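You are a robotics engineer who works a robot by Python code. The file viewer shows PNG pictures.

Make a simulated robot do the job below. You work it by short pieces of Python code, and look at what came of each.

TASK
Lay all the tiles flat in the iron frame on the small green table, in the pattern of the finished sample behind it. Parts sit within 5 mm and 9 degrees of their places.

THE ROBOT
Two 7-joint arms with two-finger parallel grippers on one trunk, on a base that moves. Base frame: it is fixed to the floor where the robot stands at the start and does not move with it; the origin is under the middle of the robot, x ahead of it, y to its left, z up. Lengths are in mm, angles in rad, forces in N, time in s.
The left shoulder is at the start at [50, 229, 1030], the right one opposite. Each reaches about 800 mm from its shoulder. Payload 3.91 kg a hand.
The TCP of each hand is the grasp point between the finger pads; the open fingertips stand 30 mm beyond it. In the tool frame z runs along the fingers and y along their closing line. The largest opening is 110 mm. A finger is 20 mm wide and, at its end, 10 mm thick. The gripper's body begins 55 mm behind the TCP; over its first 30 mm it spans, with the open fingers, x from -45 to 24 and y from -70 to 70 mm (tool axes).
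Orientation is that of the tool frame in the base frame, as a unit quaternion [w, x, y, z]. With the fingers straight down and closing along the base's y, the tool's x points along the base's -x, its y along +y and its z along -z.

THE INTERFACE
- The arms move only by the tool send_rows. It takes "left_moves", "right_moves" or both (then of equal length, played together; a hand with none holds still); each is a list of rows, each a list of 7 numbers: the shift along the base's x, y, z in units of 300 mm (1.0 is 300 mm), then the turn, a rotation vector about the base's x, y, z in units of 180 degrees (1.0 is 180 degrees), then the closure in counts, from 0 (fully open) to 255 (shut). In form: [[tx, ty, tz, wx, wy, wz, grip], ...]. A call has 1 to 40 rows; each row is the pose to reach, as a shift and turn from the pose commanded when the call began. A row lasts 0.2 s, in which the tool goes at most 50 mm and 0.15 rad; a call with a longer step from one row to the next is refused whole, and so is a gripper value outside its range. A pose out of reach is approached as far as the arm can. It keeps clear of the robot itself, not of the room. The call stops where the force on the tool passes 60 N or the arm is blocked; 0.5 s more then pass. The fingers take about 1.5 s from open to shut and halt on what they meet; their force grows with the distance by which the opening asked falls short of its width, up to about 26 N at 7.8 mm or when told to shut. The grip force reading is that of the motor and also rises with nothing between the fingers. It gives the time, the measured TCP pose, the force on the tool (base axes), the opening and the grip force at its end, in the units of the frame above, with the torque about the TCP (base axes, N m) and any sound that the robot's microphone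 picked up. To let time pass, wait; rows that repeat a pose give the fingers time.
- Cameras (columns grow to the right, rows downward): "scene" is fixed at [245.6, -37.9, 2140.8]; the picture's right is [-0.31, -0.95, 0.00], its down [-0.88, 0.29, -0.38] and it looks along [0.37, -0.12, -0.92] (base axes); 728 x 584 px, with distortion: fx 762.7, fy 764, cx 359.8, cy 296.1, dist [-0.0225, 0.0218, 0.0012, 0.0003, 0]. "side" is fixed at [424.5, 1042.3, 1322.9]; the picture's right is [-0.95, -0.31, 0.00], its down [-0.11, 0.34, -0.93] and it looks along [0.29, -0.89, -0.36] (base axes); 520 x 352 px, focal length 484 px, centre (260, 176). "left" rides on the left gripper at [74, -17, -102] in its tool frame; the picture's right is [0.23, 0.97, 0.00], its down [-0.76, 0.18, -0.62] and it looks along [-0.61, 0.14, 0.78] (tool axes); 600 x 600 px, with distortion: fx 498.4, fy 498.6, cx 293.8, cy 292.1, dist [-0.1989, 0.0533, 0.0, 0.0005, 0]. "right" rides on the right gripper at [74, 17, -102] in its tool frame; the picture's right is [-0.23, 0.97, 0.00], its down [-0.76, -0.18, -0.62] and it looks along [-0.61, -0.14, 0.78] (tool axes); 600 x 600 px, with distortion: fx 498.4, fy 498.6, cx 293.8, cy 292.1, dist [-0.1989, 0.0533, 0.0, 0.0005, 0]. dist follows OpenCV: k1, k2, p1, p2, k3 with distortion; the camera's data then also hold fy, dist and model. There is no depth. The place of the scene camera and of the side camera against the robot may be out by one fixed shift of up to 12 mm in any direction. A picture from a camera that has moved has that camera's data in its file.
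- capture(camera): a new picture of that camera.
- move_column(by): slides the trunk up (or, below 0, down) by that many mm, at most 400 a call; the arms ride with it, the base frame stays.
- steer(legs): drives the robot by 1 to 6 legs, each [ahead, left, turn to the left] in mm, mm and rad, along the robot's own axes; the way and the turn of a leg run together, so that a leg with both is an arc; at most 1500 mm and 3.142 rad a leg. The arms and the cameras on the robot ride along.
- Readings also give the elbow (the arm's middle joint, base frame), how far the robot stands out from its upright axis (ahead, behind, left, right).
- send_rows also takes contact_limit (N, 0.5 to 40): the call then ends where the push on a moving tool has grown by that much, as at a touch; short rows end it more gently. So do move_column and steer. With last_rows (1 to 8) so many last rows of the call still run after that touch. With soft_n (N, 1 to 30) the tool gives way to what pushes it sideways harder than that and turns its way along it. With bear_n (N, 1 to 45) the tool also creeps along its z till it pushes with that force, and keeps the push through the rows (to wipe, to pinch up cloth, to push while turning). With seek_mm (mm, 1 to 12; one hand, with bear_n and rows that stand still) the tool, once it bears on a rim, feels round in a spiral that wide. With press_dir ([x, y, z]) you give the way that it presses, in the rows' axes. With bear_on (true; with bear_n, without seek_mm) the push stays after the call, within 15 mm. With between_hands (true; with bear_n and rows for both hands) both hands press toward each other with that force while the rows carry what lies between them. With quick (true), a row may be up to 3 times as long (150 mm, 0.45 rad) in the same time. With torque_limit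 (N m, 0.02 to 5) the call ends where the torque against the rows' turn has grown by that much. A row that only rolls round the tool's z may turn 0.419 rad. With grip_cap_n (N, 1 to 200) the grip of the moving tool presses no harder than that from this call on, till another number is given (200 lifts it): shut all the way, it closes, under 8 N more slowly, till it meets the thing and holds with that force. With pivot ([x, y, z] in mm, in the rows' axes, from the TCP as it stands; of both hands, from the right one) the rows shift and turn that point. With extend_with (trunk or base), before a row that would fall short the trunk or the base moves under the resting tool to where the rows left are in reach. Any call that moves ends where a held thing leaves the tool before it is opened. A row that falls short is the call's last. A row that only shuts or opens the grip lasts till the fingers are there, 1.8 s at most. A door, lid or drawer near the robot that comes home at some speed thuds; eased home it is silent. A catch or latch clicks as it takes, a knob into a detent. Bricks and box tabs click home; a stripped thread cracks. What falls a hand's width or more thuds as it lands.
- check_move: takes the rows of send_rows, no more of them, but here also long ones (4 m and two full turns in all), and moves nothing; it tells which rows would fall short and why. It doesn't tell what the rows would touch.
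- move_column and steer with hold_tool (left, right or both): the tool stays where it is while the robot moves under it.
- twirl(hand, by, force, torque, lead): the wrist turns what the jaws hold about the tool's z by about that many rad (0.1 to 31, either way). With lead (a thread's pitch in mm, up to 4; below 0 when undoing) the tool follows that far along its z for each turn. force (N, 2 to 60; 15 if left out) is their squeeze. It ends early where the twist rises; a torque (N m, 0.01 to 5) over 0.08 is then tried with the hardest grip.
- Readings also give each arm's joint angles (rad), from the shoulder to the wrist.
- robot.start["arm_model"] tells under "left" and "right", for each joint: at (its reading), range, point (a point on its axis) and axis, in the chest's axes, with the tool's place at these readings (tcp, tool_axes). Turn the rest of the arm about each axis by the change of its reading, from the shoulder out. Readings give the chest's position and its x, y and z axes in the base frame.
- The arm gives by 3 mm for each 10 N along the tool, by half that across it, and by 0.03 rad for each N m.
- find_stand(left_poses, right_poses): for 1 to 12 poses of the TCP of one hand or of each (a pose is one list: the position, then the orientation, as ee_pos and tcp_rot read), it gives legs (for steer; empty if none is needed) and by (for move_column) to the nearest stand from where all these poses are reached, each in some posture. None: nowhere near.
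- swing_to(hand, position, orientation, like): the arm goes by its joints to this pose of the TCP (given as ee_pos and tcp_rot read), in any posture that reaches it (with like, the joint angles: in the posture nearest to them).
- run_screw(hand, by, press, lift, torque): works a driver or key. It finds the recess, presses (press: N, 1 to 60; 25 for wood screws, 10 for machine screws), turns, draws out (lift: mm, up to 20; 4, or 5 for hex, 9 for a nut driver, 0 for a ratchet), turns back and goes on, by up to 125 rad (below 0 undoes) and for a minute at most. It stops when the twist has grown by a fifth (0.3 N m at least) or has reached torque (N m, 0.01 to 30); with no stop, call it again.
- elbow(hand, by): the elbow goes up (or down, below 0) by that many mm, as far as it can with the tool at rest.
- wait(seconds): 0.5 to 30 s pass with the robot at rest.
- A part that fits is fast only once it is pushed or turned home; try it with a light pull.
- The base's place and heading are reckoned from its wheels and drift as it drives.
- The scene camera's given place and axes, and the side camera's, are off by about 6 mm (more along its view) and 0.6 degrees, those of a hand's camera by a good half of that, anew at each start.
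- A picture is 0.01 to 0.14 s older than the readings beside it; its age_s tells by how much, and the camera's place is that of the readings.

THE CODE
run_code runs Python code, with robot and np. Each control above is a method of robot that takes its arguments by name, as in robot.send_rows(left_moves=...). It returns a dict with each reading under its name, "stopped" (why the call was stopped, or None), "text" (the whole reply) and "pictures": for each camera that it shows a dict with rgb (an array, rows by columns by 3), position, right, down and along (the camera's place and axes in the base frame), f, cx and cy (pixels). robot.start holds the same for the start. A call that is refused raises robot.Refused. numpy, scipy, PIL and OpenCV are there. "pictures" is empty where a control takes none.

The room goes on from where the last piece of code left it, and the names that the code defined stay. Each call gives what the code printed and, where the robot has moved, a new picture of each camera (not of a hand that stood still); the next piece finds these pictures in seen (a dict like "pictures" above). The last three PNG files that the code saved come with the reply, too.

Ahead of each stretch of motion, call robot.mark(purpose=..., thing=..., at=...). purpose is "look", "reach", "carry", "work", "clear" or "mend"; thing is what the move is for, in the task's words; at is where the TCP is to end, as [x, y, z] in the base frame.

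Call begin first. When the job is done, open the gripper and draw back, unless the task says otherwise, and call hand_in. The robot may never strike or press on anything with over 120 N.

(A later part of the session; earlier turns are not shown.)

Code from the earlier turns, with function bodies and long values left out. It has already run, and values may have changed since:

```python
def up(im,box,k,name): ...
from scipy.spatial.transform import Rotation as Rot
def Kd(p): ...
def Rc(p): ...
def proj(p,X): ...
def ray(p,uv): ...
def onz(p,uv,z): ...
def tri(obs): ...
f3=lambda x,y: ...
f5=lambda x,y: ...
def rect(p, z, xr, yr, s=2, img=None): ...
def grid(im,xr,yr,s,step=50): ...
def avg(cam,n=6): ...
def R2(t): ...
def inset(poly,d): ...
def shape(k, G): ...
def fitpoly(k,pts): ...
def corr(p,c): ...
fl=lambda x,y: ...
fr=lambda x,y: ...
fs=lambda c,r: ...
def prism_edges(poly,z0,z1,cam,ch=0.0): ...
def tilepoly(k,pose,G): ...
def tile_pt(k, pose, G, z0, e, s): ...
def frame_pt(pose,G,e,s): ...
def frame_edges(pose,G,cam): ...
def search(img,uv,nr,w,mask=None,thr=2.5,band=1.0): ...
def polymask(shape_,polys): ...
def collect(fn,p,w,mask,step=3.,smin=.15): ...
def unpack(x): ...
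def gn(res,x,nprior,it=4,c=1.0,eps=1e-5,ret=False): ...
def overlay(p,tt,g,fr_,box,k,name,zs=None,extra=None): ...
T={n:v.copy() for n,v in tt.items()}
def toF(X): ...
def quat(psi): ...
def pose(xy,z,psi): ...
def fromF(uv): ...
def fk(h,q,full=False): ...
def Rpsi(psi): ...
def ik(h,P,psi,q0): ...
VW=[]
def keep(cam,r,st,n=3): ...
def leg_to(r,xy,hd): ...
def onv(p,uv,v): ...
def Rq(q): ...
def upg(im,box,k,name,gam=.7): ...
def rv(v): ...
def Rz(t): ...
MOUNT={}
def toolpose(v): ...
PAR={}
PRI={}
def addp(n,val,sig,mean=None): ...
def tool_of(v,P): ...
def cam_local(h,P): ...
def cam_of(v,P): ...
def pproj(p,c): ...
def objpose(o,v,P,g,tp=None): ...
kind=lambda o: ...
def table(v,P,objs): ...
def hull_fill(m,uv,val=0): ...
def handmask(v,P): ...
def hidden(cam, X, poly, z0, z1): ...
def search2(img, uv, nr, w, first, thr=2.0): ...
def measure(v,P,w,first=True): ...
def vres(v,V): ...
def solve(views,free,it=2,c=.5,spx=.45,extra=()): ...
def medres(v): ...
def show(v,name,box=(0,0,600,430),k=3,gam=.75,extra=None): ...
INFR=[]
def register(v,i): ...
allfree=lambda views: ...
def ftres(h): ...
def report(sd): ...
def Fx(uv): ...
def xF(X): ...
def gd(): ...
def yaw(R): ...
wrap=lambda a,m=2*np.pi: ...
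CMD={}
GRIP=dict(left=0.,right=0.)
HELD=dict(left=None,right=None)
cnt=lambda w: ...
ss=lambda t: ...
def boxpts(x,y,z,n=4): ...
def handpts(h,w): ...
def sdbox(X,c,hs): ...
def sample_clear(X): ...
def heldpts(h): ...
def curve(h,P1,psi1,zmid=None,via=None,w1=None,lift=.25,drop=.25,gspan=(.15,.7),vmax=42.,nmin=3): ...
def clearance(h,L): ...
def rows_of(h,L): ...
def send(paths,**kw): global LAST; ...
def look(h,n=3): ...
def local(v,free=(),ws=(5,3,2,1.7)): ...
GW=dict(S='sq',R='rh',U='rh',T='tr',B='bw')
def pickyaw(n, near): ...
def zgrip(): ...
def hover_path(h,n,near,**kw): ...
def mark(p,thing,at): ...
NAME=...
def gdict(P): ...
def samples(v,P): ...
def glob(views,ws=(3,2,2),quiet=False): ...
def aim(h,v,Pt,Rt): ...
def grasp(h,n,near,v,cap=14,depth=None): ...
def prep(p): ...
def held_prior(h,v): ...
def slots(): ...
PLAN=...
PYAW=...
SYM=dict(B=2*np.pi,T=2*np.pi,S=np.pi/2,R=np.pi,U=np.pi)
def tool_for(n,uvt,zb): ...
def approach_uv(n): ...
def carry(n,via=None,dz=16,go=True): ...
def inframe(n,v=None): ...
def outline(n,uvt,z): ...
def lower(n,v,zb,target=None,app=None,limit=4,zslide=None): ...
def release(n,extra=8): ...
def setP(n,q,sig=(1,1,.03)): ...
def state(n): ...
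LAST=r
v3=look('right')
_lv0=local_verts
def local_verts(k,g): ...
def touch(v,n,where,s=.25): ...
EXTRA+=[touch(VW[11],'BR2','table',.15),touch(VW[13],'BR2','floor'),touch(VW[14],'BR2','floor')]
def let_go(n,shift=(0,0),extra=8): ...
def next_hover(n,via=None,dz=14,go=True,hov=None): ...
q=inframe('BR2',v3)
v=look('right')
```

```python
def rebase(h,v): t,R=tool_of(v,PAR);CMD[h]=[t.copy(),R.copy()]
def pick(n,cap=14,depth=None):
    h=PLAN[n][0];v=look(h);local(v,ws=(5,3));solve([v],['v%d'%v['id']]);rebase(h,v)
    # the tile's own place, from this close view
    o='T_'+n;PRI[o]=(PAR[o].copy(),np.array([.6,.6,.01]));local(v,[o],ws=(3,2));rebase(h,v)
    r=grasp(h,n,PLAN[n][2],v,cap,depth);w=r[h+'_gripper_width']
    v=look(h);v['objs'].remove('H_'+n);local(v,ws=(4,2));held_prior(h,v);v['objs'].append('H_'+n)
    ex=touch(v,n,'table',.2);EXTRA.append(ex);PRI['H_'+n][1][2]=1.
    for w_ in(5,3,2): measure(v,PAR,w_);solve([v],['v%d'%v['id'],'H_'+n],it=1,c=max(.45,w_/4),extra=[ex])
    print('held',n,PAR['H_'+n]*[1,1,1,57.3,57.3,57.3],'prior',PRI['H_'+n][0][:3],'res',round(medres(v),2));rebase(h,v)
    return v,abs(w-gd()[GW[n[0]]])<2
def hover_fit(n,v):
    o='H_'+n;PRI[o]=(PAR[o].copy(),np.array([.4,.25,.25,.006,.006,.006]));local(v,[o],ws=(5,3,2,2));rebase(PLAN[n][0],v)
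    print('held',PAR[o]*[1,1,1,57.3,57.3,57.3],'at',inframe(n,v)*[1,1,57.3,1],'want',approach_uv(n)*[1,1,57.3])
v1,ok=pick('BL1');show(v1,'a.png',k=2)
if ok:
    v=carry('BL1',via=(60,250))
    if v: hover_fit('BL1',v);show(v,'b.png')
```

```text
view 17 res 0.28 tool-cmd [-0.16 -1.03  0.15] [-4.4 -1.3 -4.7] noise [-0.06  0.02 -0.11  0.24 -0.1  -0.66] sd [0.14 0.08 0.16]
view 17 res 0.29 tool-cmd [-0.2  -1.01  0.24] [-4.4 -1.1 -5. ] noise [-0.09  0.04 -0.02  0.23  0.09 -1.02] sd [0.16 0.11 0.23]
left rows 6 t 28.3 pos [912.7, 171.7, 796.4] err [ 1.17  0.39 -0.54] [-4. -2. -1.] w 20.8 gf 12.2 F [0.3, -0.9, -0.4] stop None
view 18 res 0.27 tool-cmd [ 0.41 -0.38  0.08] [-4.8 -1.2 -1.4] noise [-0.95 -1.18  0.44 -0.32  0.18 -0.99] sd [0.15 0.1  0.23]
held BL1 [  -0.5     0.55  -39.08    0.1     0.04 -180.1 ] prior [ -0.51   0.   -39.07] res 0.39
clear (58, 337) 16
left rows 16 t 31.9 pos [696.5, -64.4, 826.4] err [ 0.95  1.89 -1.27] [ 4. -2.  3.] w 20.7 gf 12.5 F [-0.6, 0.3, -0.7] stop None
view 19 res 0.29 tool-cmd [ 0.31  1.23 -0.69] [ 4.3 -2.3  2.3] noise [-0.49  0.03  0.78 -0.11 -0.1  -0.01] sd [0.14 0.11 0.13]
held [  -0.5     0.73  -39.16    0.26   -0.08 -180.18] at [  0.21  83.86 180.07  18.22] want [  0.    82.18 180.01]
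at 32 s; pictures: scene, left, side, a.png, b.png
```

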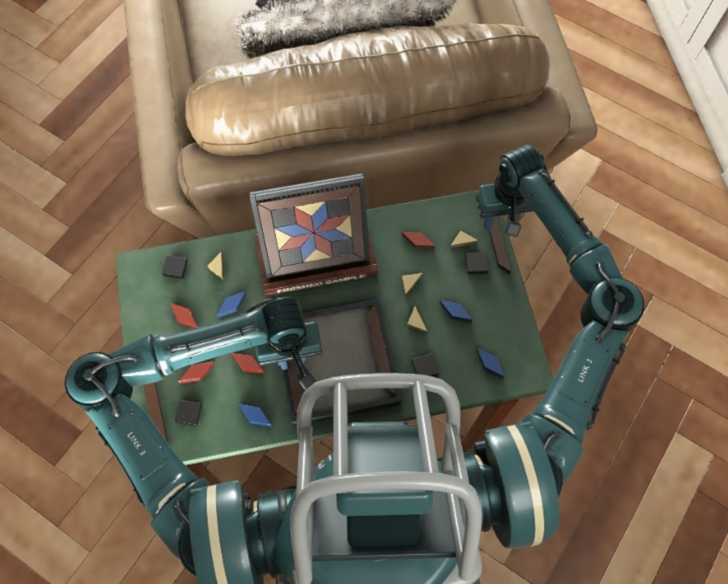

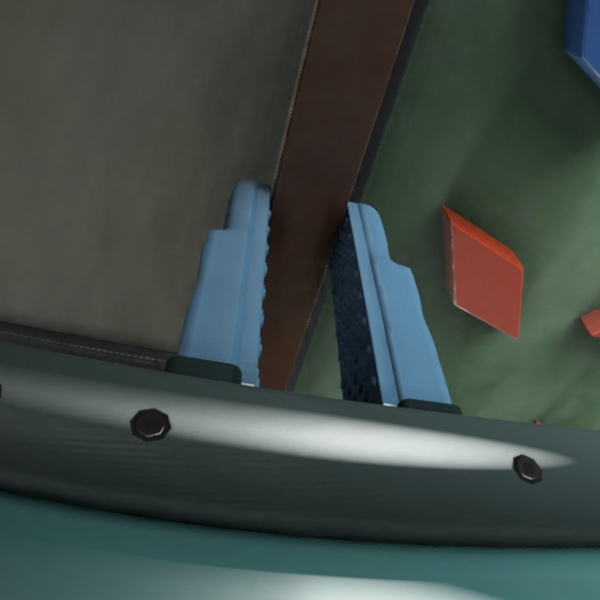

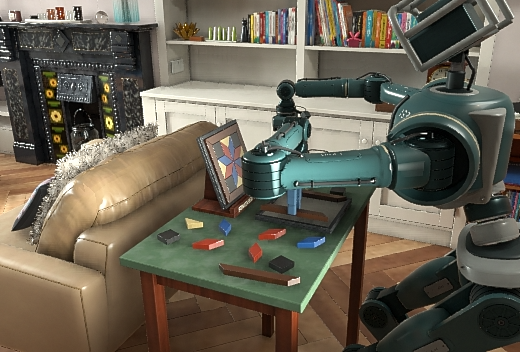

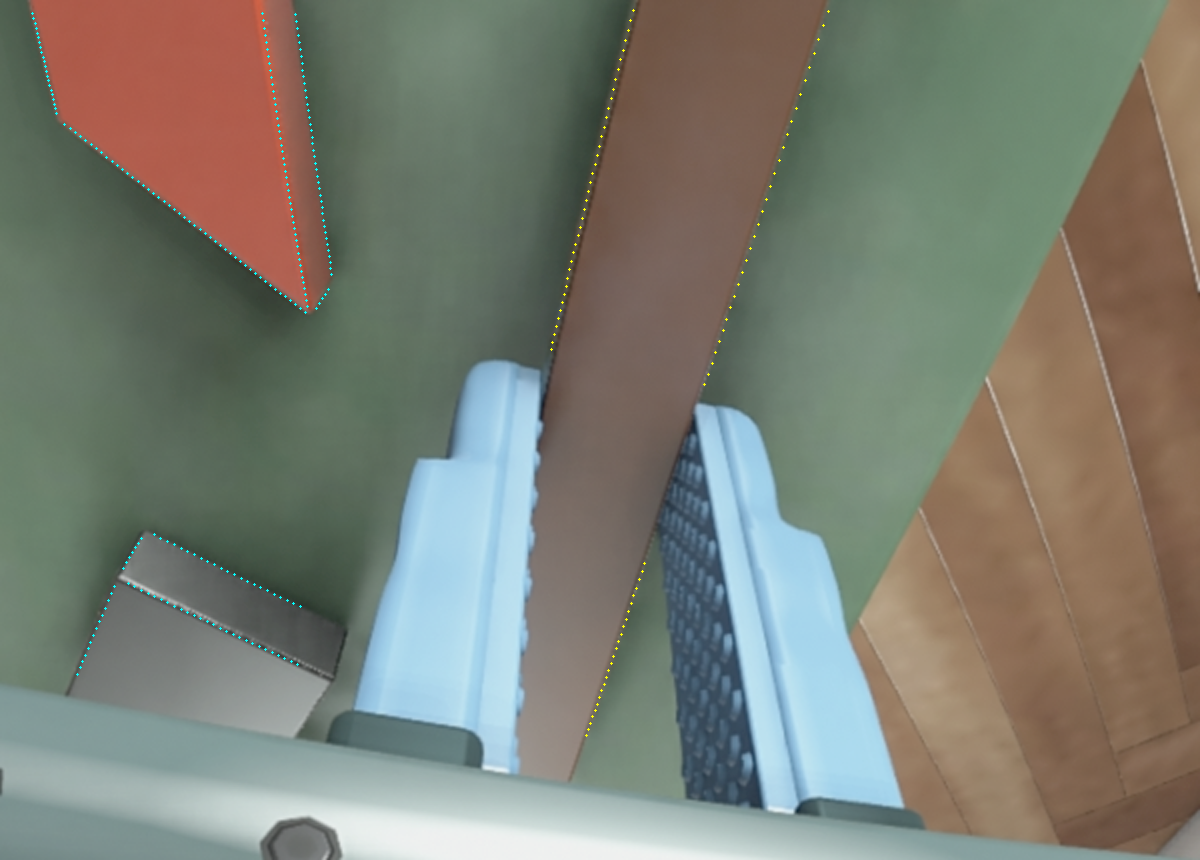

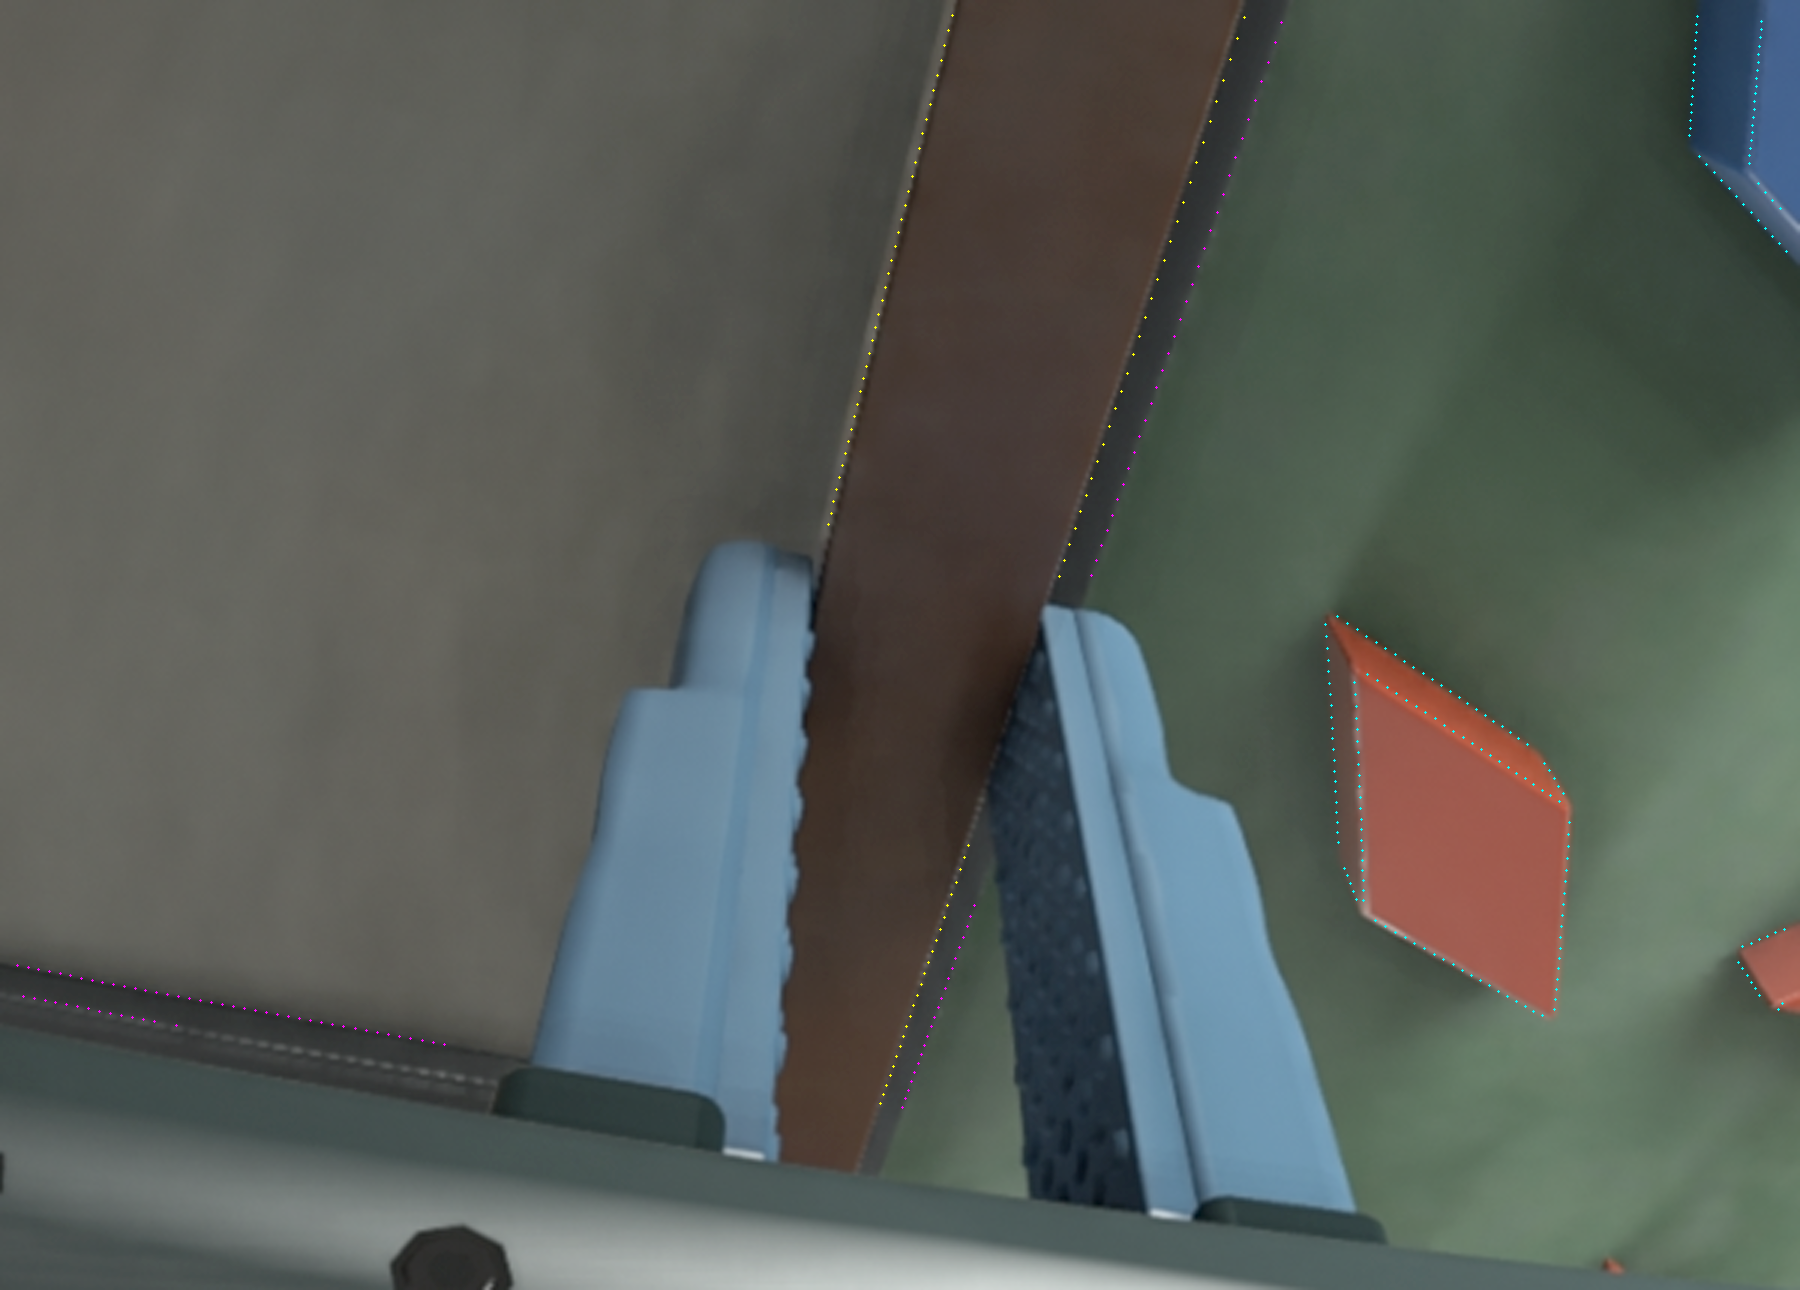

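```python
def aim(h,v,Pt,Rt):
    t,R=tool_of(v,PAR);return CMD[h][0]+(Pt-t),np.array([0,0,wrap(yaw(Rt)-yaw(R))])
def tool_for(n,uvt,zb,v=None):
    q=PAR['H_'+n];a=PAR['F'][2]+np.radians(PYAW[n]);dpsi=wrap(PAR['F'][2]+uvt[2]-q[5]-a,SYM[n[0]]);assert abs(dpsi)<.2,dpsi
    R=Rz(a+dpsi)
    if v is not None: R0=tool_of(v,PAR)[1];R=Rz(a+dpsi-yaw(R0))@R0
    return np.r_[Fx(uvt[:2]),zb]-R@q[:3],R
TILT={'left':[], 'right':[]}
def rebase(h,v):
    # position and heading from the view; the tilt that was commanded is kept, as the wrist only plays about it
    t,R=tool_of(v,PAR);CMD[h]=[t.copy(),Rz(yaw(R)-yaw(CMD[h][1]))@CMD[h][1]]
for h in CMD: CMD[h][1]=Rz(yaw(CMD[h][1]))
CMD['left'][1]=rv([.003,-.001,0])@CMD['left'][1];CMD['right'][1]=rv([.003,-.003,0])@CMD['right'][1]
def curve(h,P1,psi1,zmid=None,via=None,w1=None,lift=.25,drop=.25,gspan=(.15,.7),vmax=42.,nmin=3):
    P0,R0=CMD[h];P1=np.array(P1,float);d=Rot.from_matrix(Rz(psi1)@R0.T).as_rotvec();g0=GRIP[h];g1=g0 if w1 is None else cnt(w1)
    def at(t):
        if zmid is None: s=ss(t);z=P0[2]+(P1[2]-P0[2])*s
        else:
            s=ss((t-lift*.55)/(1-lift*.55-drop*.55));z=P0[2]+(zmid-P0[2])*ss(t/max(lift,1e-3))+(P1[2]-zmid)*ss((t-1+drop)/max(drop,1e-3))
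        c=(P0[:2]+P1[:2])/2 if via is None else np.array(via);xy=(1-s)**2*P0[:2]+2*s*(1-s)*c+s*s*P1[:2]
        return np.r_[xy,z],d*s,g0+(g1-g0)*np.clip((t-gspan[0])/(gspan[1]-gspan[0]),0,1)
    for n in range(nmin,41):
        L=[at(t) for t in np.linspace(0,1,n+1)]
        if max(np.linalg.norm(a[0]-b[0]) for a,b in zip(L,L[1:]))<=vmax and max(np.linalg.norm(a[1]-b[1]) for a,b in zip(L,L[1:]))<=.145: break
    return L[1:]
def lower(n,v,zb,target=None,app=None,limit=4,zslide=None):
    h=PLAN[n][0];g=gd();zf=g['zt']+g['ff'];s=slots()[PLAN[n][1]] if target is None else target;a=approach_uv(n) if app is None else app
    z0=inframe(n,v)[3];zs=zslide if zslide is not None else (4.2 if n[0]=='B' else 10.5);L=[]
    zz=[(z0+g['t']+1.5)/2,g['t']+1.5,g['t']-1]+([9.5,6.5,zs] if n[0]=='B' else [zs])+[zs*.55+zb*.45,zs*.2+zb*.8,zb,zb]
    for z in zz:
        f=np.clip((zs-z)/(zs-zb)/.8,0,1);Pt,Rt=tool_for(n,a+(s-a)*f,zf+z,v);P1,d=aim(h,v,Pt,Rt);L.append((P1,d,GRIP[h]))
    mark('carry',NAME[n[0]],Pt);return send({h:L},contact_limit=limit)
def held_prior(h,v):
    n=HELD[h];t,R=tool_of(v,PAR);q=PAR['T_'+n];loc=(np.r_[q[:2],gd()['zt']]-t)@R;tilt=Rot.from_matrix(R.T@Rz(yaw(R))).as_rotvec()
    m=PRI['H_'+n][0];m[0]=loc[0];m[2]=loc[2];m[4]=tilt[1];PRI['H_'+n][1][:]=[.5 if n[0]=='B' else .8,.1,.4,.004,.004,.002];PAR['H_'+n]=m.copy()
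def hover_fit(n,v):
    o='H_'+n;local(v,[o],ws=(5,3,2,2));rebase(PLAN[n][0],v)
    print('held',PAR[o]*[1,1,1,57.3,57.3,57.3],'at',inframe(n,v)*[1,1,57.3,1],'want',approach_uv(n)*[1,1,57.3])
PRI['H_BL1']=(np.array([-.5,0,-39.08,0,0,-np.pi]),np.array([.5,.1,1,.004,.004,.002]));PAR['H_BL1']=PRI['H_BL1'][0].copy()
PRI['H_BR2'][1][[1,5]]=[.1,.002]
for n in T: PRI['T_'+n][1][:]=[30,30,.3]
sd=glob(VW,ws=(2.5,2,2));hover_fit('BL1',v)
r=lower('BL1',v,.2)
v2=look('left');local(v2,['H_BL1'],ws=(3,2));q=inframe('BL1',v2);print(q*[1,1,57.3,1],slots()['Bleft']);rebase('left',v2);show(v2,'a.png',k=2)
```

```text
[0.19, 0.15, 0.2, 0.22, 0.14, 0.24, 0.19, 0.19, 0.22, 0.4, 0.25, 0.25, 0.33, 0.36, 0.34, 0.36, 0.2, 0.25, 0.25, 0.28]
{'sq': 41.18, 'rh': 28.9, 'tr': 28.75, 'bl': 185.2, 'bw': 20.81, 't': 13.99, 'zt': 757.89, 'fo': 208.79, 'fi': 188.38, 'fh': 17.52, 'ff': 11.56} [0.03 0.02 0.04 0.2  0.02 0.03 0.35 0.22 0.26 0.27 0.24]
F [ 685.95 -147.59   -6.39] [0.32 0.18 0.  ]
st0 [-2.23  0.36  0.06] [0.52 0.81 0.  ]
st1 [-0.08 -0.31  0.04] [0.45 0.58 0.  ]
scene [ -0.13  -4.07 -13.66   0.27   0.46  -0.43] [3.62 3.83 0.97 0.15 0.13 0.05]
side [ 0.35 -7.88 -2.01  0.05  0.01  0.47] [2.8  2.13 2.95 0.08 0.13 0.07]
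left [-2.99 -1.71  4.07 -0.06  0.07  0.12] [0.2  0.24 0.37 0.06 0.06 0.05]
right [-2.56  1.71 -2.49  0.25 -0.13 -0.17] [0.2  0.24 0.38 0.06 0.06 0.05]
[array([ 1. , -0.8,  1. ,  2.8,  0.7, -1. , -0.5,  0.4]), array([-0.3, -0.3,  0.5,  1.1,  0.4, -1.1,  0.5, -0.6])]
view 19 res 0.2 tool-cmd [ 0.58  1.3  -1.05] [ 4.4 -2.2  2.4] noise [-0.22  0.1   0.42  0.01 -0.06  0.08] sd [0.14 0.11 0.13]
held [  -0.5     0.03  -38.2    -0.04   -0.01 -180.01] at [  0.49  83.43 180.21  18.97] want [  0.    82.13 180.01]
left rows 10 t 34.1 pos [695.8, -65.4, 808.7] err [ 0.15 -0.47  0.85] [ 1. -1.  4.] w 20.7 gf 12.3 F [0.3, 0.9, -0.3] stop None
view 20 res 0.27 tool-cmd [-0.51 -0.08  0.94] [ 1.4 -1.8  3. ] noise [ 0.41  0.69 -0.37 -0.01 -0.23 -0.  ] sd [0.15 0.13 0.21]
[ -0.47  83.21 180.25   1.49] [ 0.   83.43  3.14]
at 34 s; pictures: scene, left, side, a.png
```

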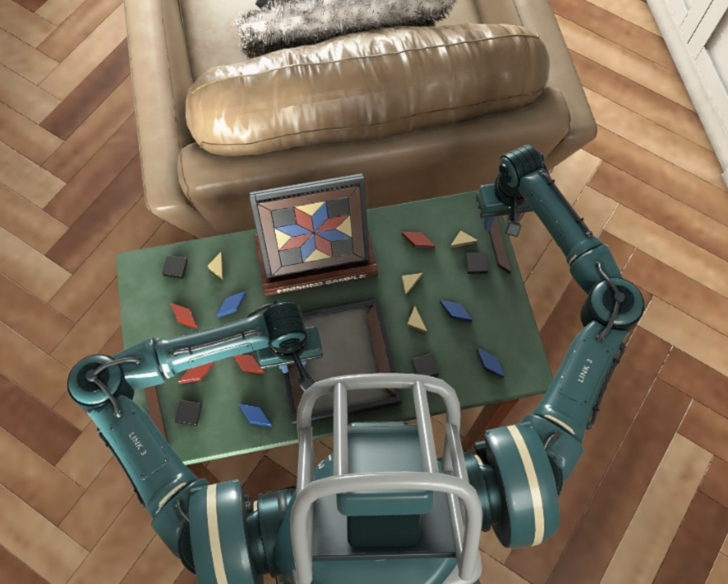

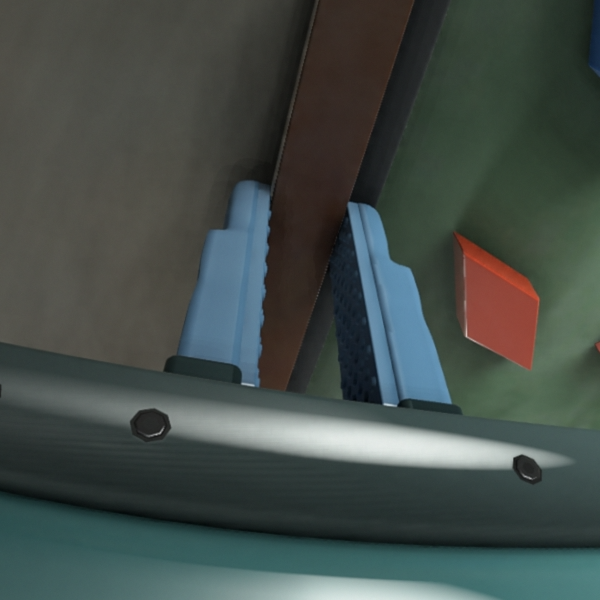

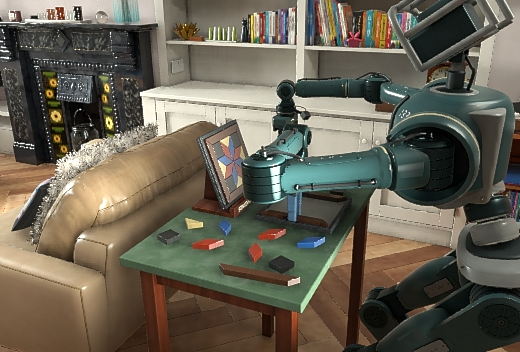

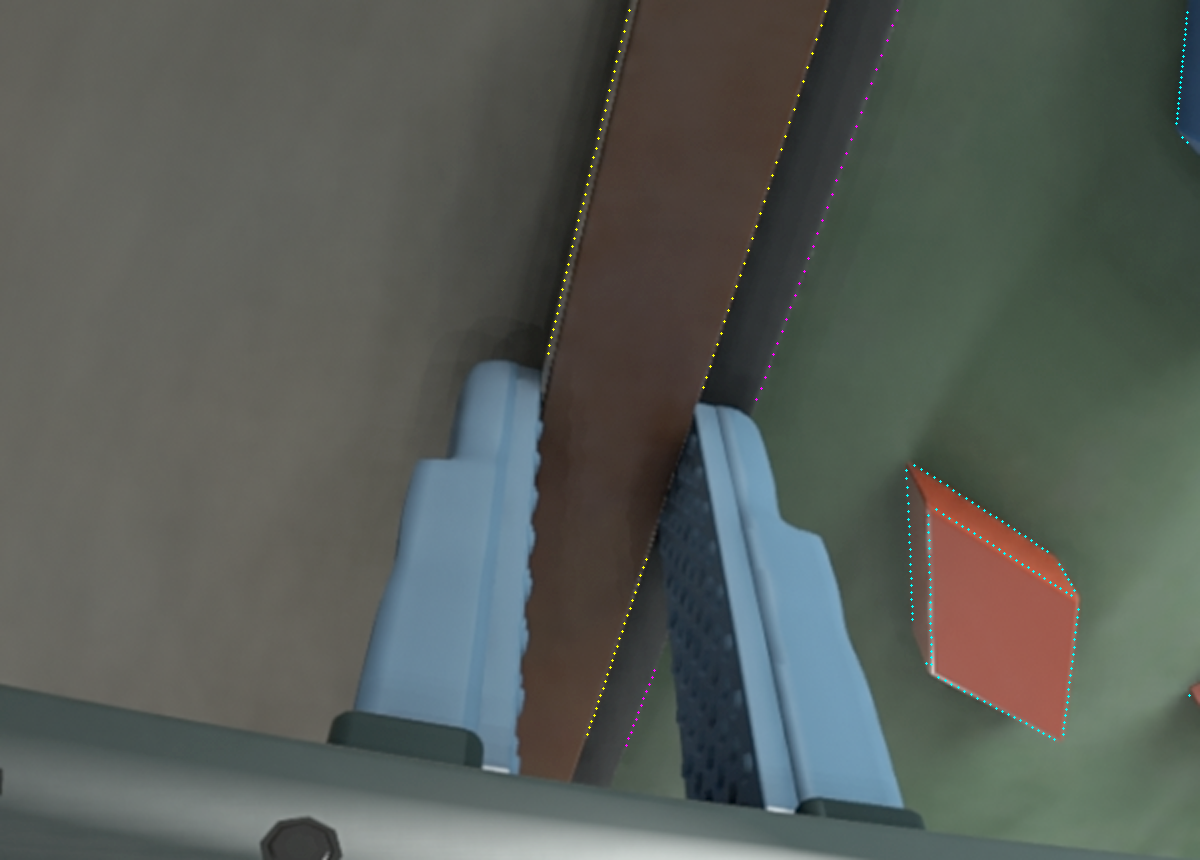

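```python
PRI['H_BL1'][1][2]=.3
_pick=pick
def pick(n,cap=14,depth=None):
    v,ok=_pick(n,cap,depth);o='H_'+n;PRI[o][0][2]=PAR[o][2];PRI[o][1][2]=.25
    if n[0]!='B': PRI[o][0][0]=PAR[o][0];PRI[o][1][0]=.5
    return v,ok
def finish(n,q,shift=(0,0)):
    let_go(n,shift);setP(n,q,(.8,.8,.015));v=look(PLAN[n][0]);local(v,['P_'+n],ws=(4,3,2));rebase(PLAN[n][0],v);print(state(n));return v
va=finish('BL1',q)
vL=next_hover('BL2');rebase('left',vL)
v1,ok=pick('BR1');show(v1,'a.png',k=2)
if ok:
    v=carry('BR1',via=(60,-250))
    if v: hover_fit('BR1',v);show(v,'b.png')
```

```text
left rows 1 t 34.7 pos [695.8, -65.4, 808.7] err [ 0.66 -0.38 -0.09] [ 1. -1.  1.] w 28.7 gf 0.1 F [0.6, 0.3, 0.5] stop None
view 21 res 0.34 tool-cmd [ 0.04 -0.04  0.  ] [ 1.4 -2.  -0.1] noise [ 0.45  0.66 -0.37  0.13 -0.37 -0.07] sd [0.14 0.12 0.2 ]
BL1 [-0.5 83.5] off [-0.5  0.1] 0.2 deg
clear (140, 338) 14
left rows 14 t 38.0 pos [709.5, 202.9, 826.8] err [-0.13 -0.17 -0.08] [ 4. -2. -1.] w 36.3 gf 0.0 F [0.5, 0.1, -0.6] stop None
view 22 res 0.29 tool-cmd [-0.91  0.15  0.24] [ 3.9 -1.1  0.9] noise [-0.58 -0.15  0.21 -0.01 -0.37  1.14] sd [0.1  0.08 0.13]
view 23 res 0.25 tool-cmd [ 0.55 -1.45  0.93] [ 1.9 -2.5 -5. ] noise [-0.24  0.01 -0.77 -0.07  0.22 -0.13] sd [0.11 0.08 0.17]
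view 23 res 0.21 tool-cmd [ 0.52 -1.49  1.08] [ 1.8 -2.4 -4.6] noise [-0.27 -0.02 -0.62 -0.21  0.27  0.25] sd [0.13 0.11 0.25]
right rows 6 t 40.1 pos [849.0, -540.0, 795.0] err [ 0.22 -1.22 -1.88] [ 3. -1.  3.] w 20.7 gf 12.3 F [0.1, 0.7, 0.1] stop None
view 24 res 0.28 tool-cmd [-0.04 -0.37 -1.12] [ 2.4 -2.9  4.3] noise [ 0.39  1.02  0.42  0.37 -0.03  0.69] sd [0.12 0.09 0.22]
held BR1 [ -0.2    0.04 -37.54   0.05   0.36   0.03] prior [ -0.2    0.   -37.87] res 0.3
clear (19, 212) 25
right rows 25 t 45.4 pos [767.2, -154.8, 824.9] err [-0.44  1.73 -1.08] [-3.  0. -7.] w 20.6 gf 12.6 F [0.1, 1.0, -1.3] stop None
view 25 res 0.37 tool-cmd [ 0.54  1.07 -0.21] [-2.2  0.7 -6.2] noise [ 1.09  0.05  0.41 -0.01 -0.26  0.31] sd [0.18 0.35 0.38]
held [ -0.2   -0.13 -37.46   0.07   0.27   0.  ] at [82.7   1.03 89.63 18.87] want [82.13  0.   90.01]
at 45 s; pictures: scene, right, left, side, a.png, b.png
```

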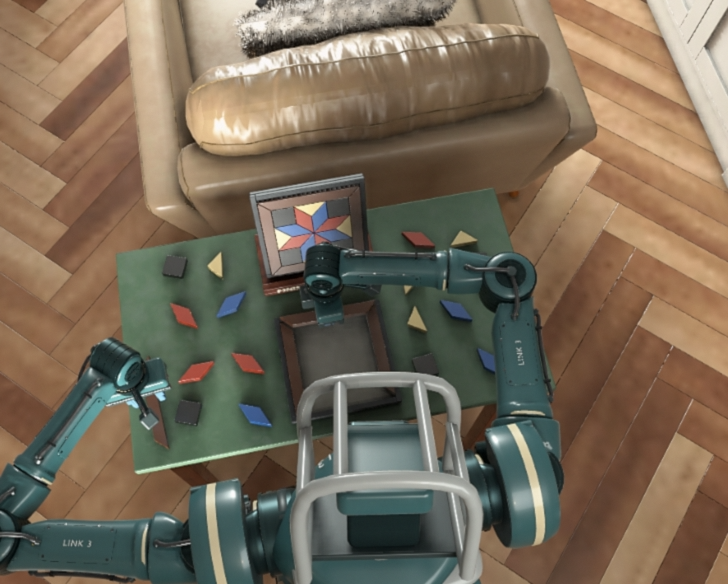

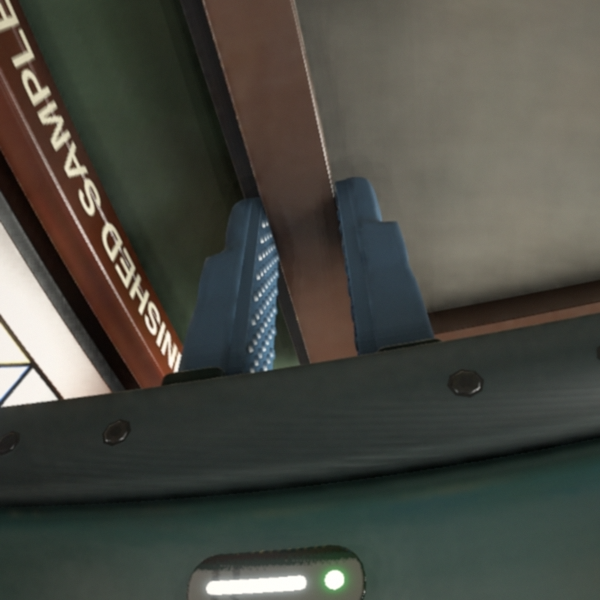

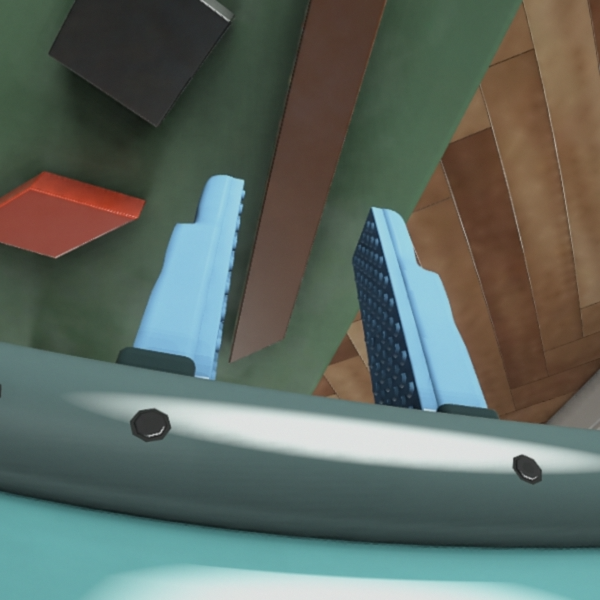

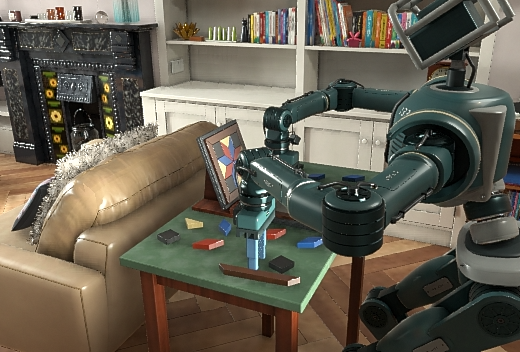

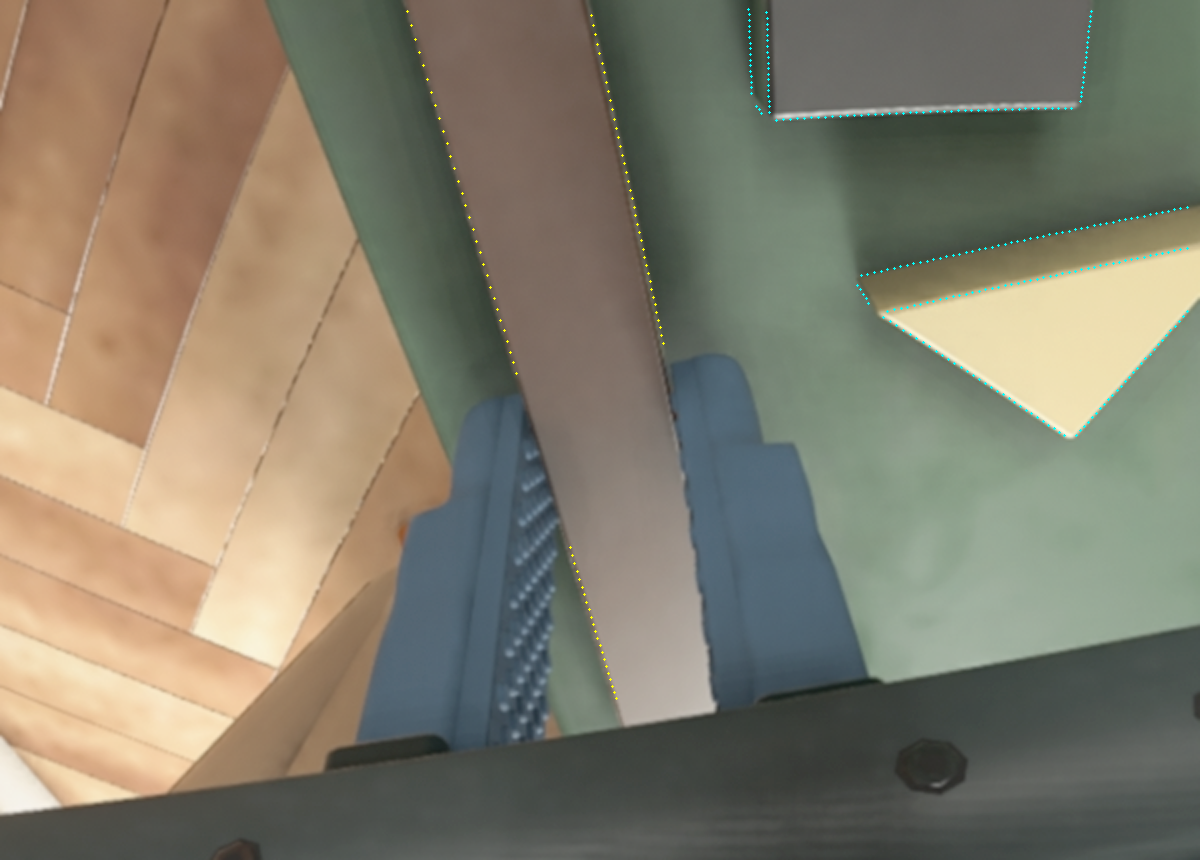

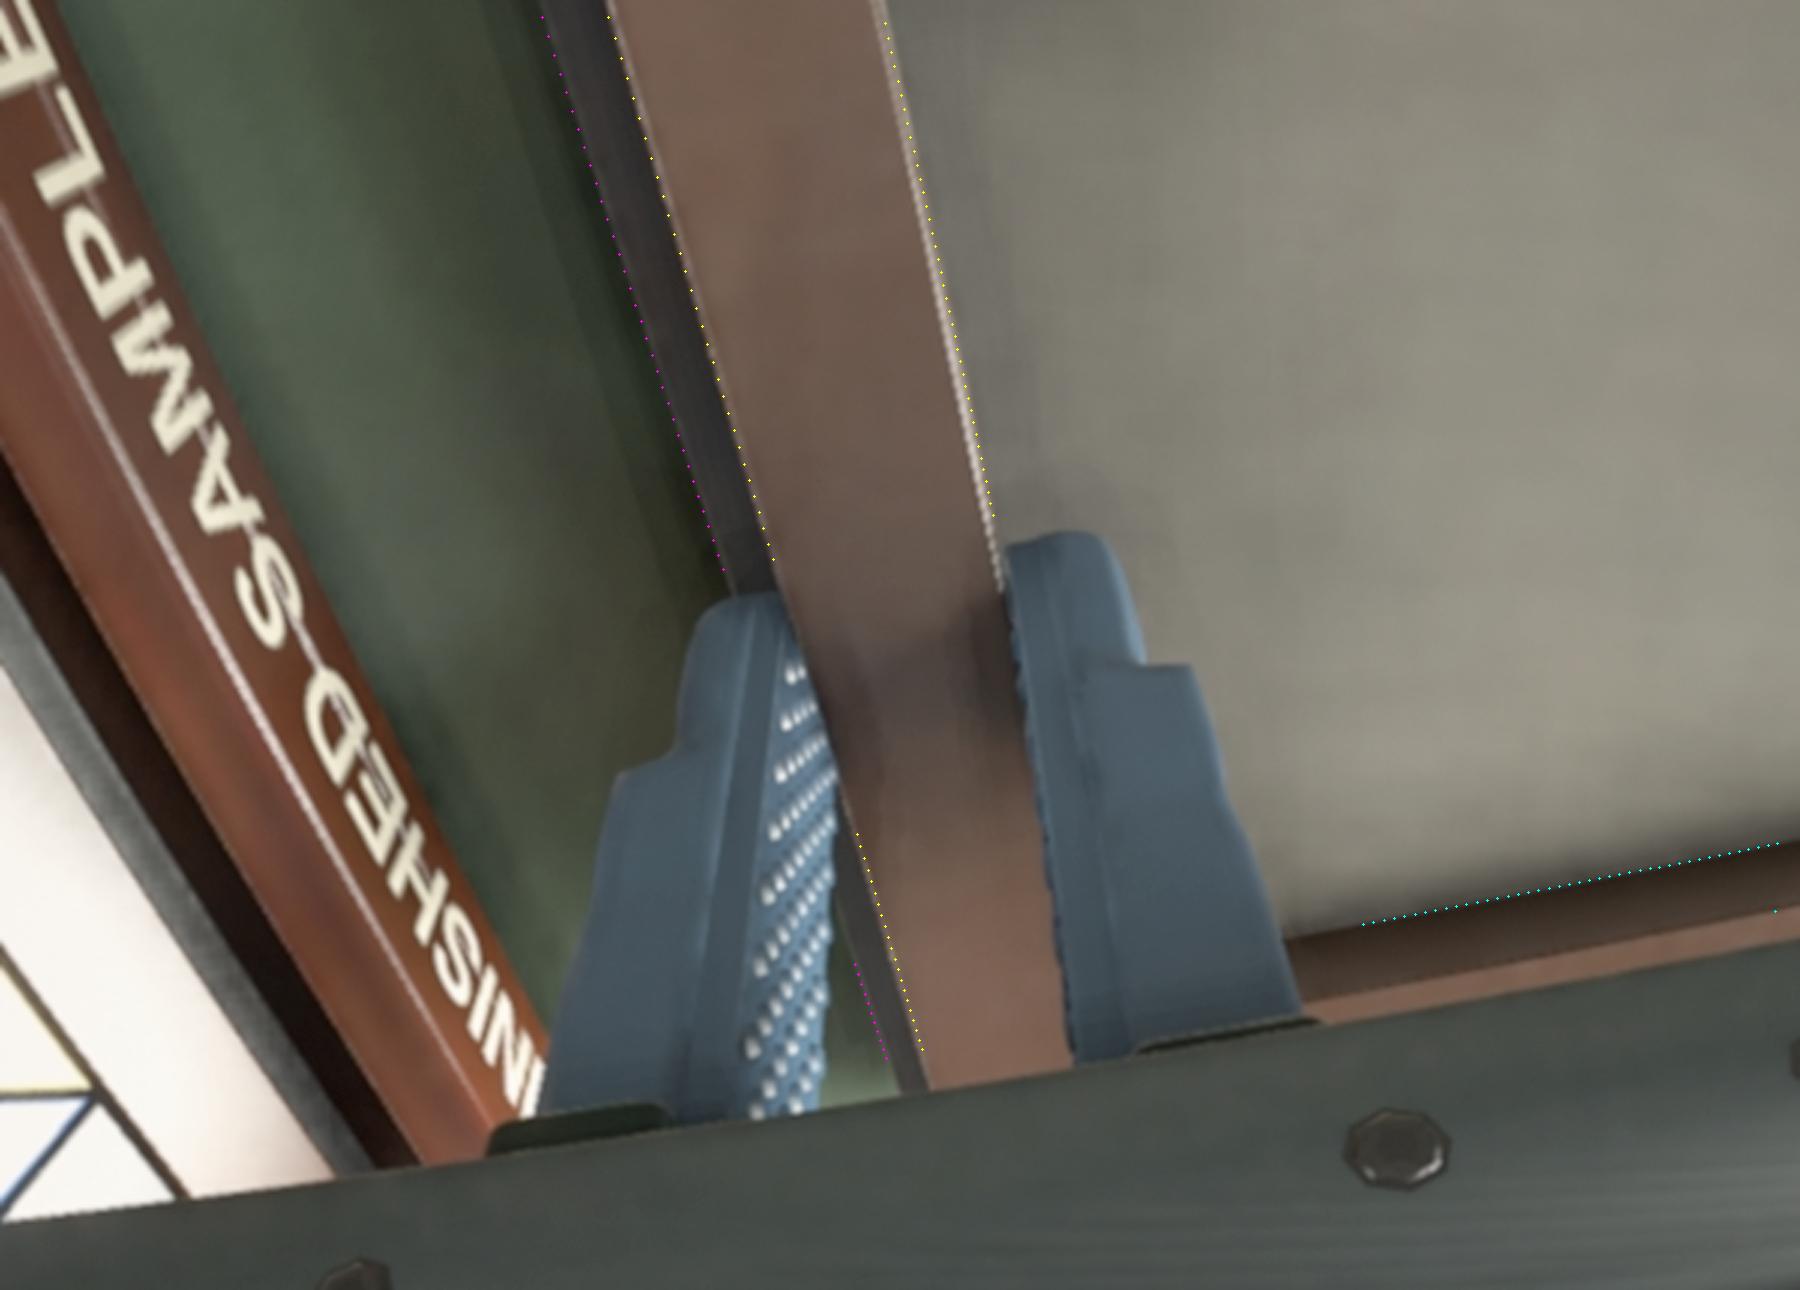

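```python
PRI['T_BR1'][1][:]=[30,30,.3]
sd=glob(VW,ws=(2,2));print(state('BR2'),state('BL1'));hover_fit('BR1',v)
s=slots()['Bfar'].copy();s[1]=.3;a=s.copy();a[0]-=.7
r=lower('BR1',v,.4,target=s,app=a)
v2=look('right');local(v2,['H_BR1'],ws=(3,2));q=inframe('BR1',v2);print(q*[1,1,57.3,1],s);rebase('right',v2);show(v2,'a.png',k=2)
```

```text
[0.2, 0.15, 0.2, 0.21, 0.14, 0.29, 0.19, 0.25, 0.22, 0.42, 0.25, 0.24, 0.34, 0.36, 0.33, 0.36, 0.19, 0.26, 0.23, 0.27, 0.35, 0.34, 0.19, 0.22, 0.28, 0.45]
{'sq': 41.19, 'rh': 28.91, 'tr': 28.73, 'bl': 185.18, 'bw': 20.82, 't': 13.99, 'zt': 757.84, 'fo': 208.6, 'fi': 188.22, 'fh': 17.51, 'ff': 11.66} [0.02 0.02 0.04 0.18 0.02 0.03 0.24 0.2  0.25 0.26 0.23]
F [ 685.68 -147.7    -6.39] [0.25 0.15 0.  ]
st0 [-2.42  0.31  0.07] [0.48 0.76 0.  ]
st1 [-0.22 -0.42  0.04] [0.44 0.56 0.  ]
scene [ -0.71  -3.98 -13.75   0.27   0.49  -0.42] [3.57 3.78 0.89 0.15 0.13 0.04]
side [ 0.07 -7.71 -1.91  0.06  0.03  0.48] [2.76 2.11 2.93 0.08 0.13 0.07]
left [-2.98 -1.84  4.17 -0.07  0.06  0.15] [0.18 0.21 0.27 0.05 0.06 0.05]
right [-2.47  1.66 -2.46  0.26 -0.15 -0.17] [0.18 0.22 0.27 0.05 0.05 0.05]
[array([ 0.9, -0.4,  0.9,  3.2,  0.9, -0.9, -0.4,  0.6]), array([-0.3, -0.1,  0.5,  1.2,  0.4, -0.9,  0.5, -0.5])]
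BR2 [  0.8 -83.5] off [ 0.8 -0.1] 0.2 deg BL1 [-0.2 83.4] off [-0.2  0.1] 0.3 deg
view 25 res 0.45 tool-cmd [ 0.25  1.07 -0.29] [-2.2  0.8 -6.2] noise [ 0.81  0.05  0.33 -0.02 -0.19  0.31] sd [0.18 0.35 0.38]
held [ -0.2   -0.12 -37.47   0.05   0.26  -0.01] at [82.66  1.15 89.62 18.72] want [82.05  0.   90.01]
right rows 10 t 47.6 pos [767.7, -156.9, 809.3] err [-0.78 -0.52  1.93] [2. 4. 1.] w 20.7 gf 12.5 F [-2.2, 0.8, 1.9] stop None
view 26 res 1.22 tool-cmd [-1.42 -0.31  2.11] [ 1.9  3.7 -0.8] noise [-0.35  0.04 -0.09  0.04  0.08 -0.1 ] sd [0.3  0.5  0.49]
[81.89 -0.01 90.    2.6 ] [83.35  0.3   1.57]
at 48 s; pictures: scene, right, side, a.png
```

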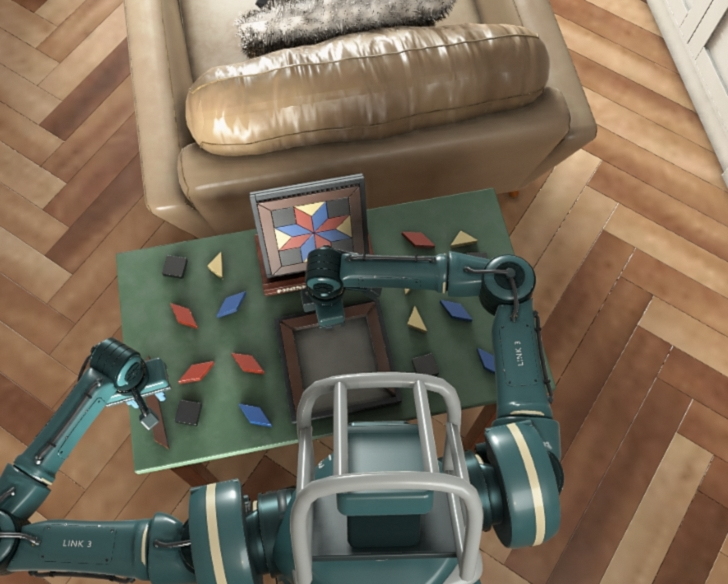

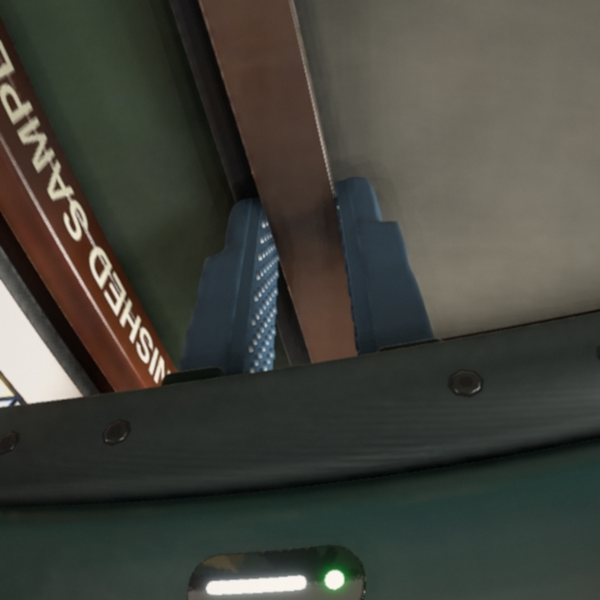

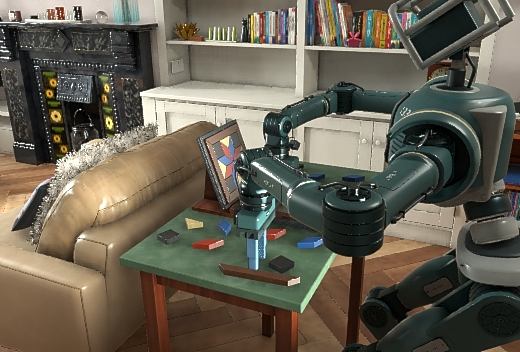

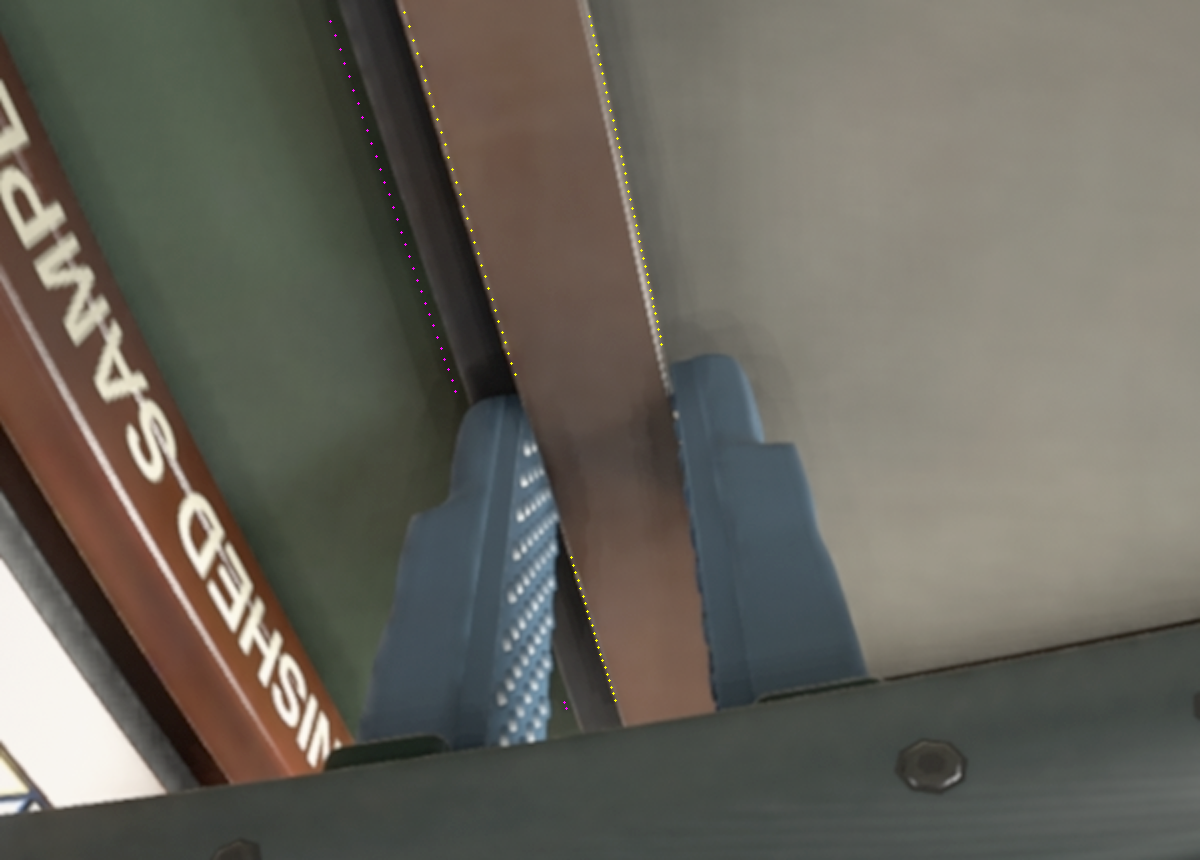

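```python
print(v2['pos'],v2['P'],v2['p']['position']-v2['R']@MOUNT['right'][0],LAST['right_wrist_torque'],LAST.get('right_mean force'),LAST['chest position'])
PRI['v%d'%v2['id']][1][:3]=.8
local(v2,['H_BR1'],ws=(8,5,3,2));q=inframe('BR1',v2);print(q*[1,1,57.3,1],PAR['H_BR1']*[1,1,1,57.3,57.3,57.3])
show(v2,'a.png',(100,0,600,400),3,.55)
p=avg('scene',4);upg(p['rgb'],(265,285,410,430),9,'b.png',.6)
```

```text
[ 767.7 -156.9  809.3] [ 767.42 -156.73  809.57] [ 767.13 -156.55  809.85] [0.14, 0.04, -0.09] None [318.2, -103.7, 1031.0]
view 26 res 0.89 tool-cmd [-0.02 -0.46  2.46] [ 1.8  3.6 -0.3] noise [ 1.04 -0.12  0.26 -0.1  -0.08  0.36] sd [0.24 0.8  0.78]
[83.33 -0.01 90.06  2.97] [ -0.19  -0.19 -37.37   0.14   0.33   0.07]
at 48 s; pictures: a.png, b.png
```

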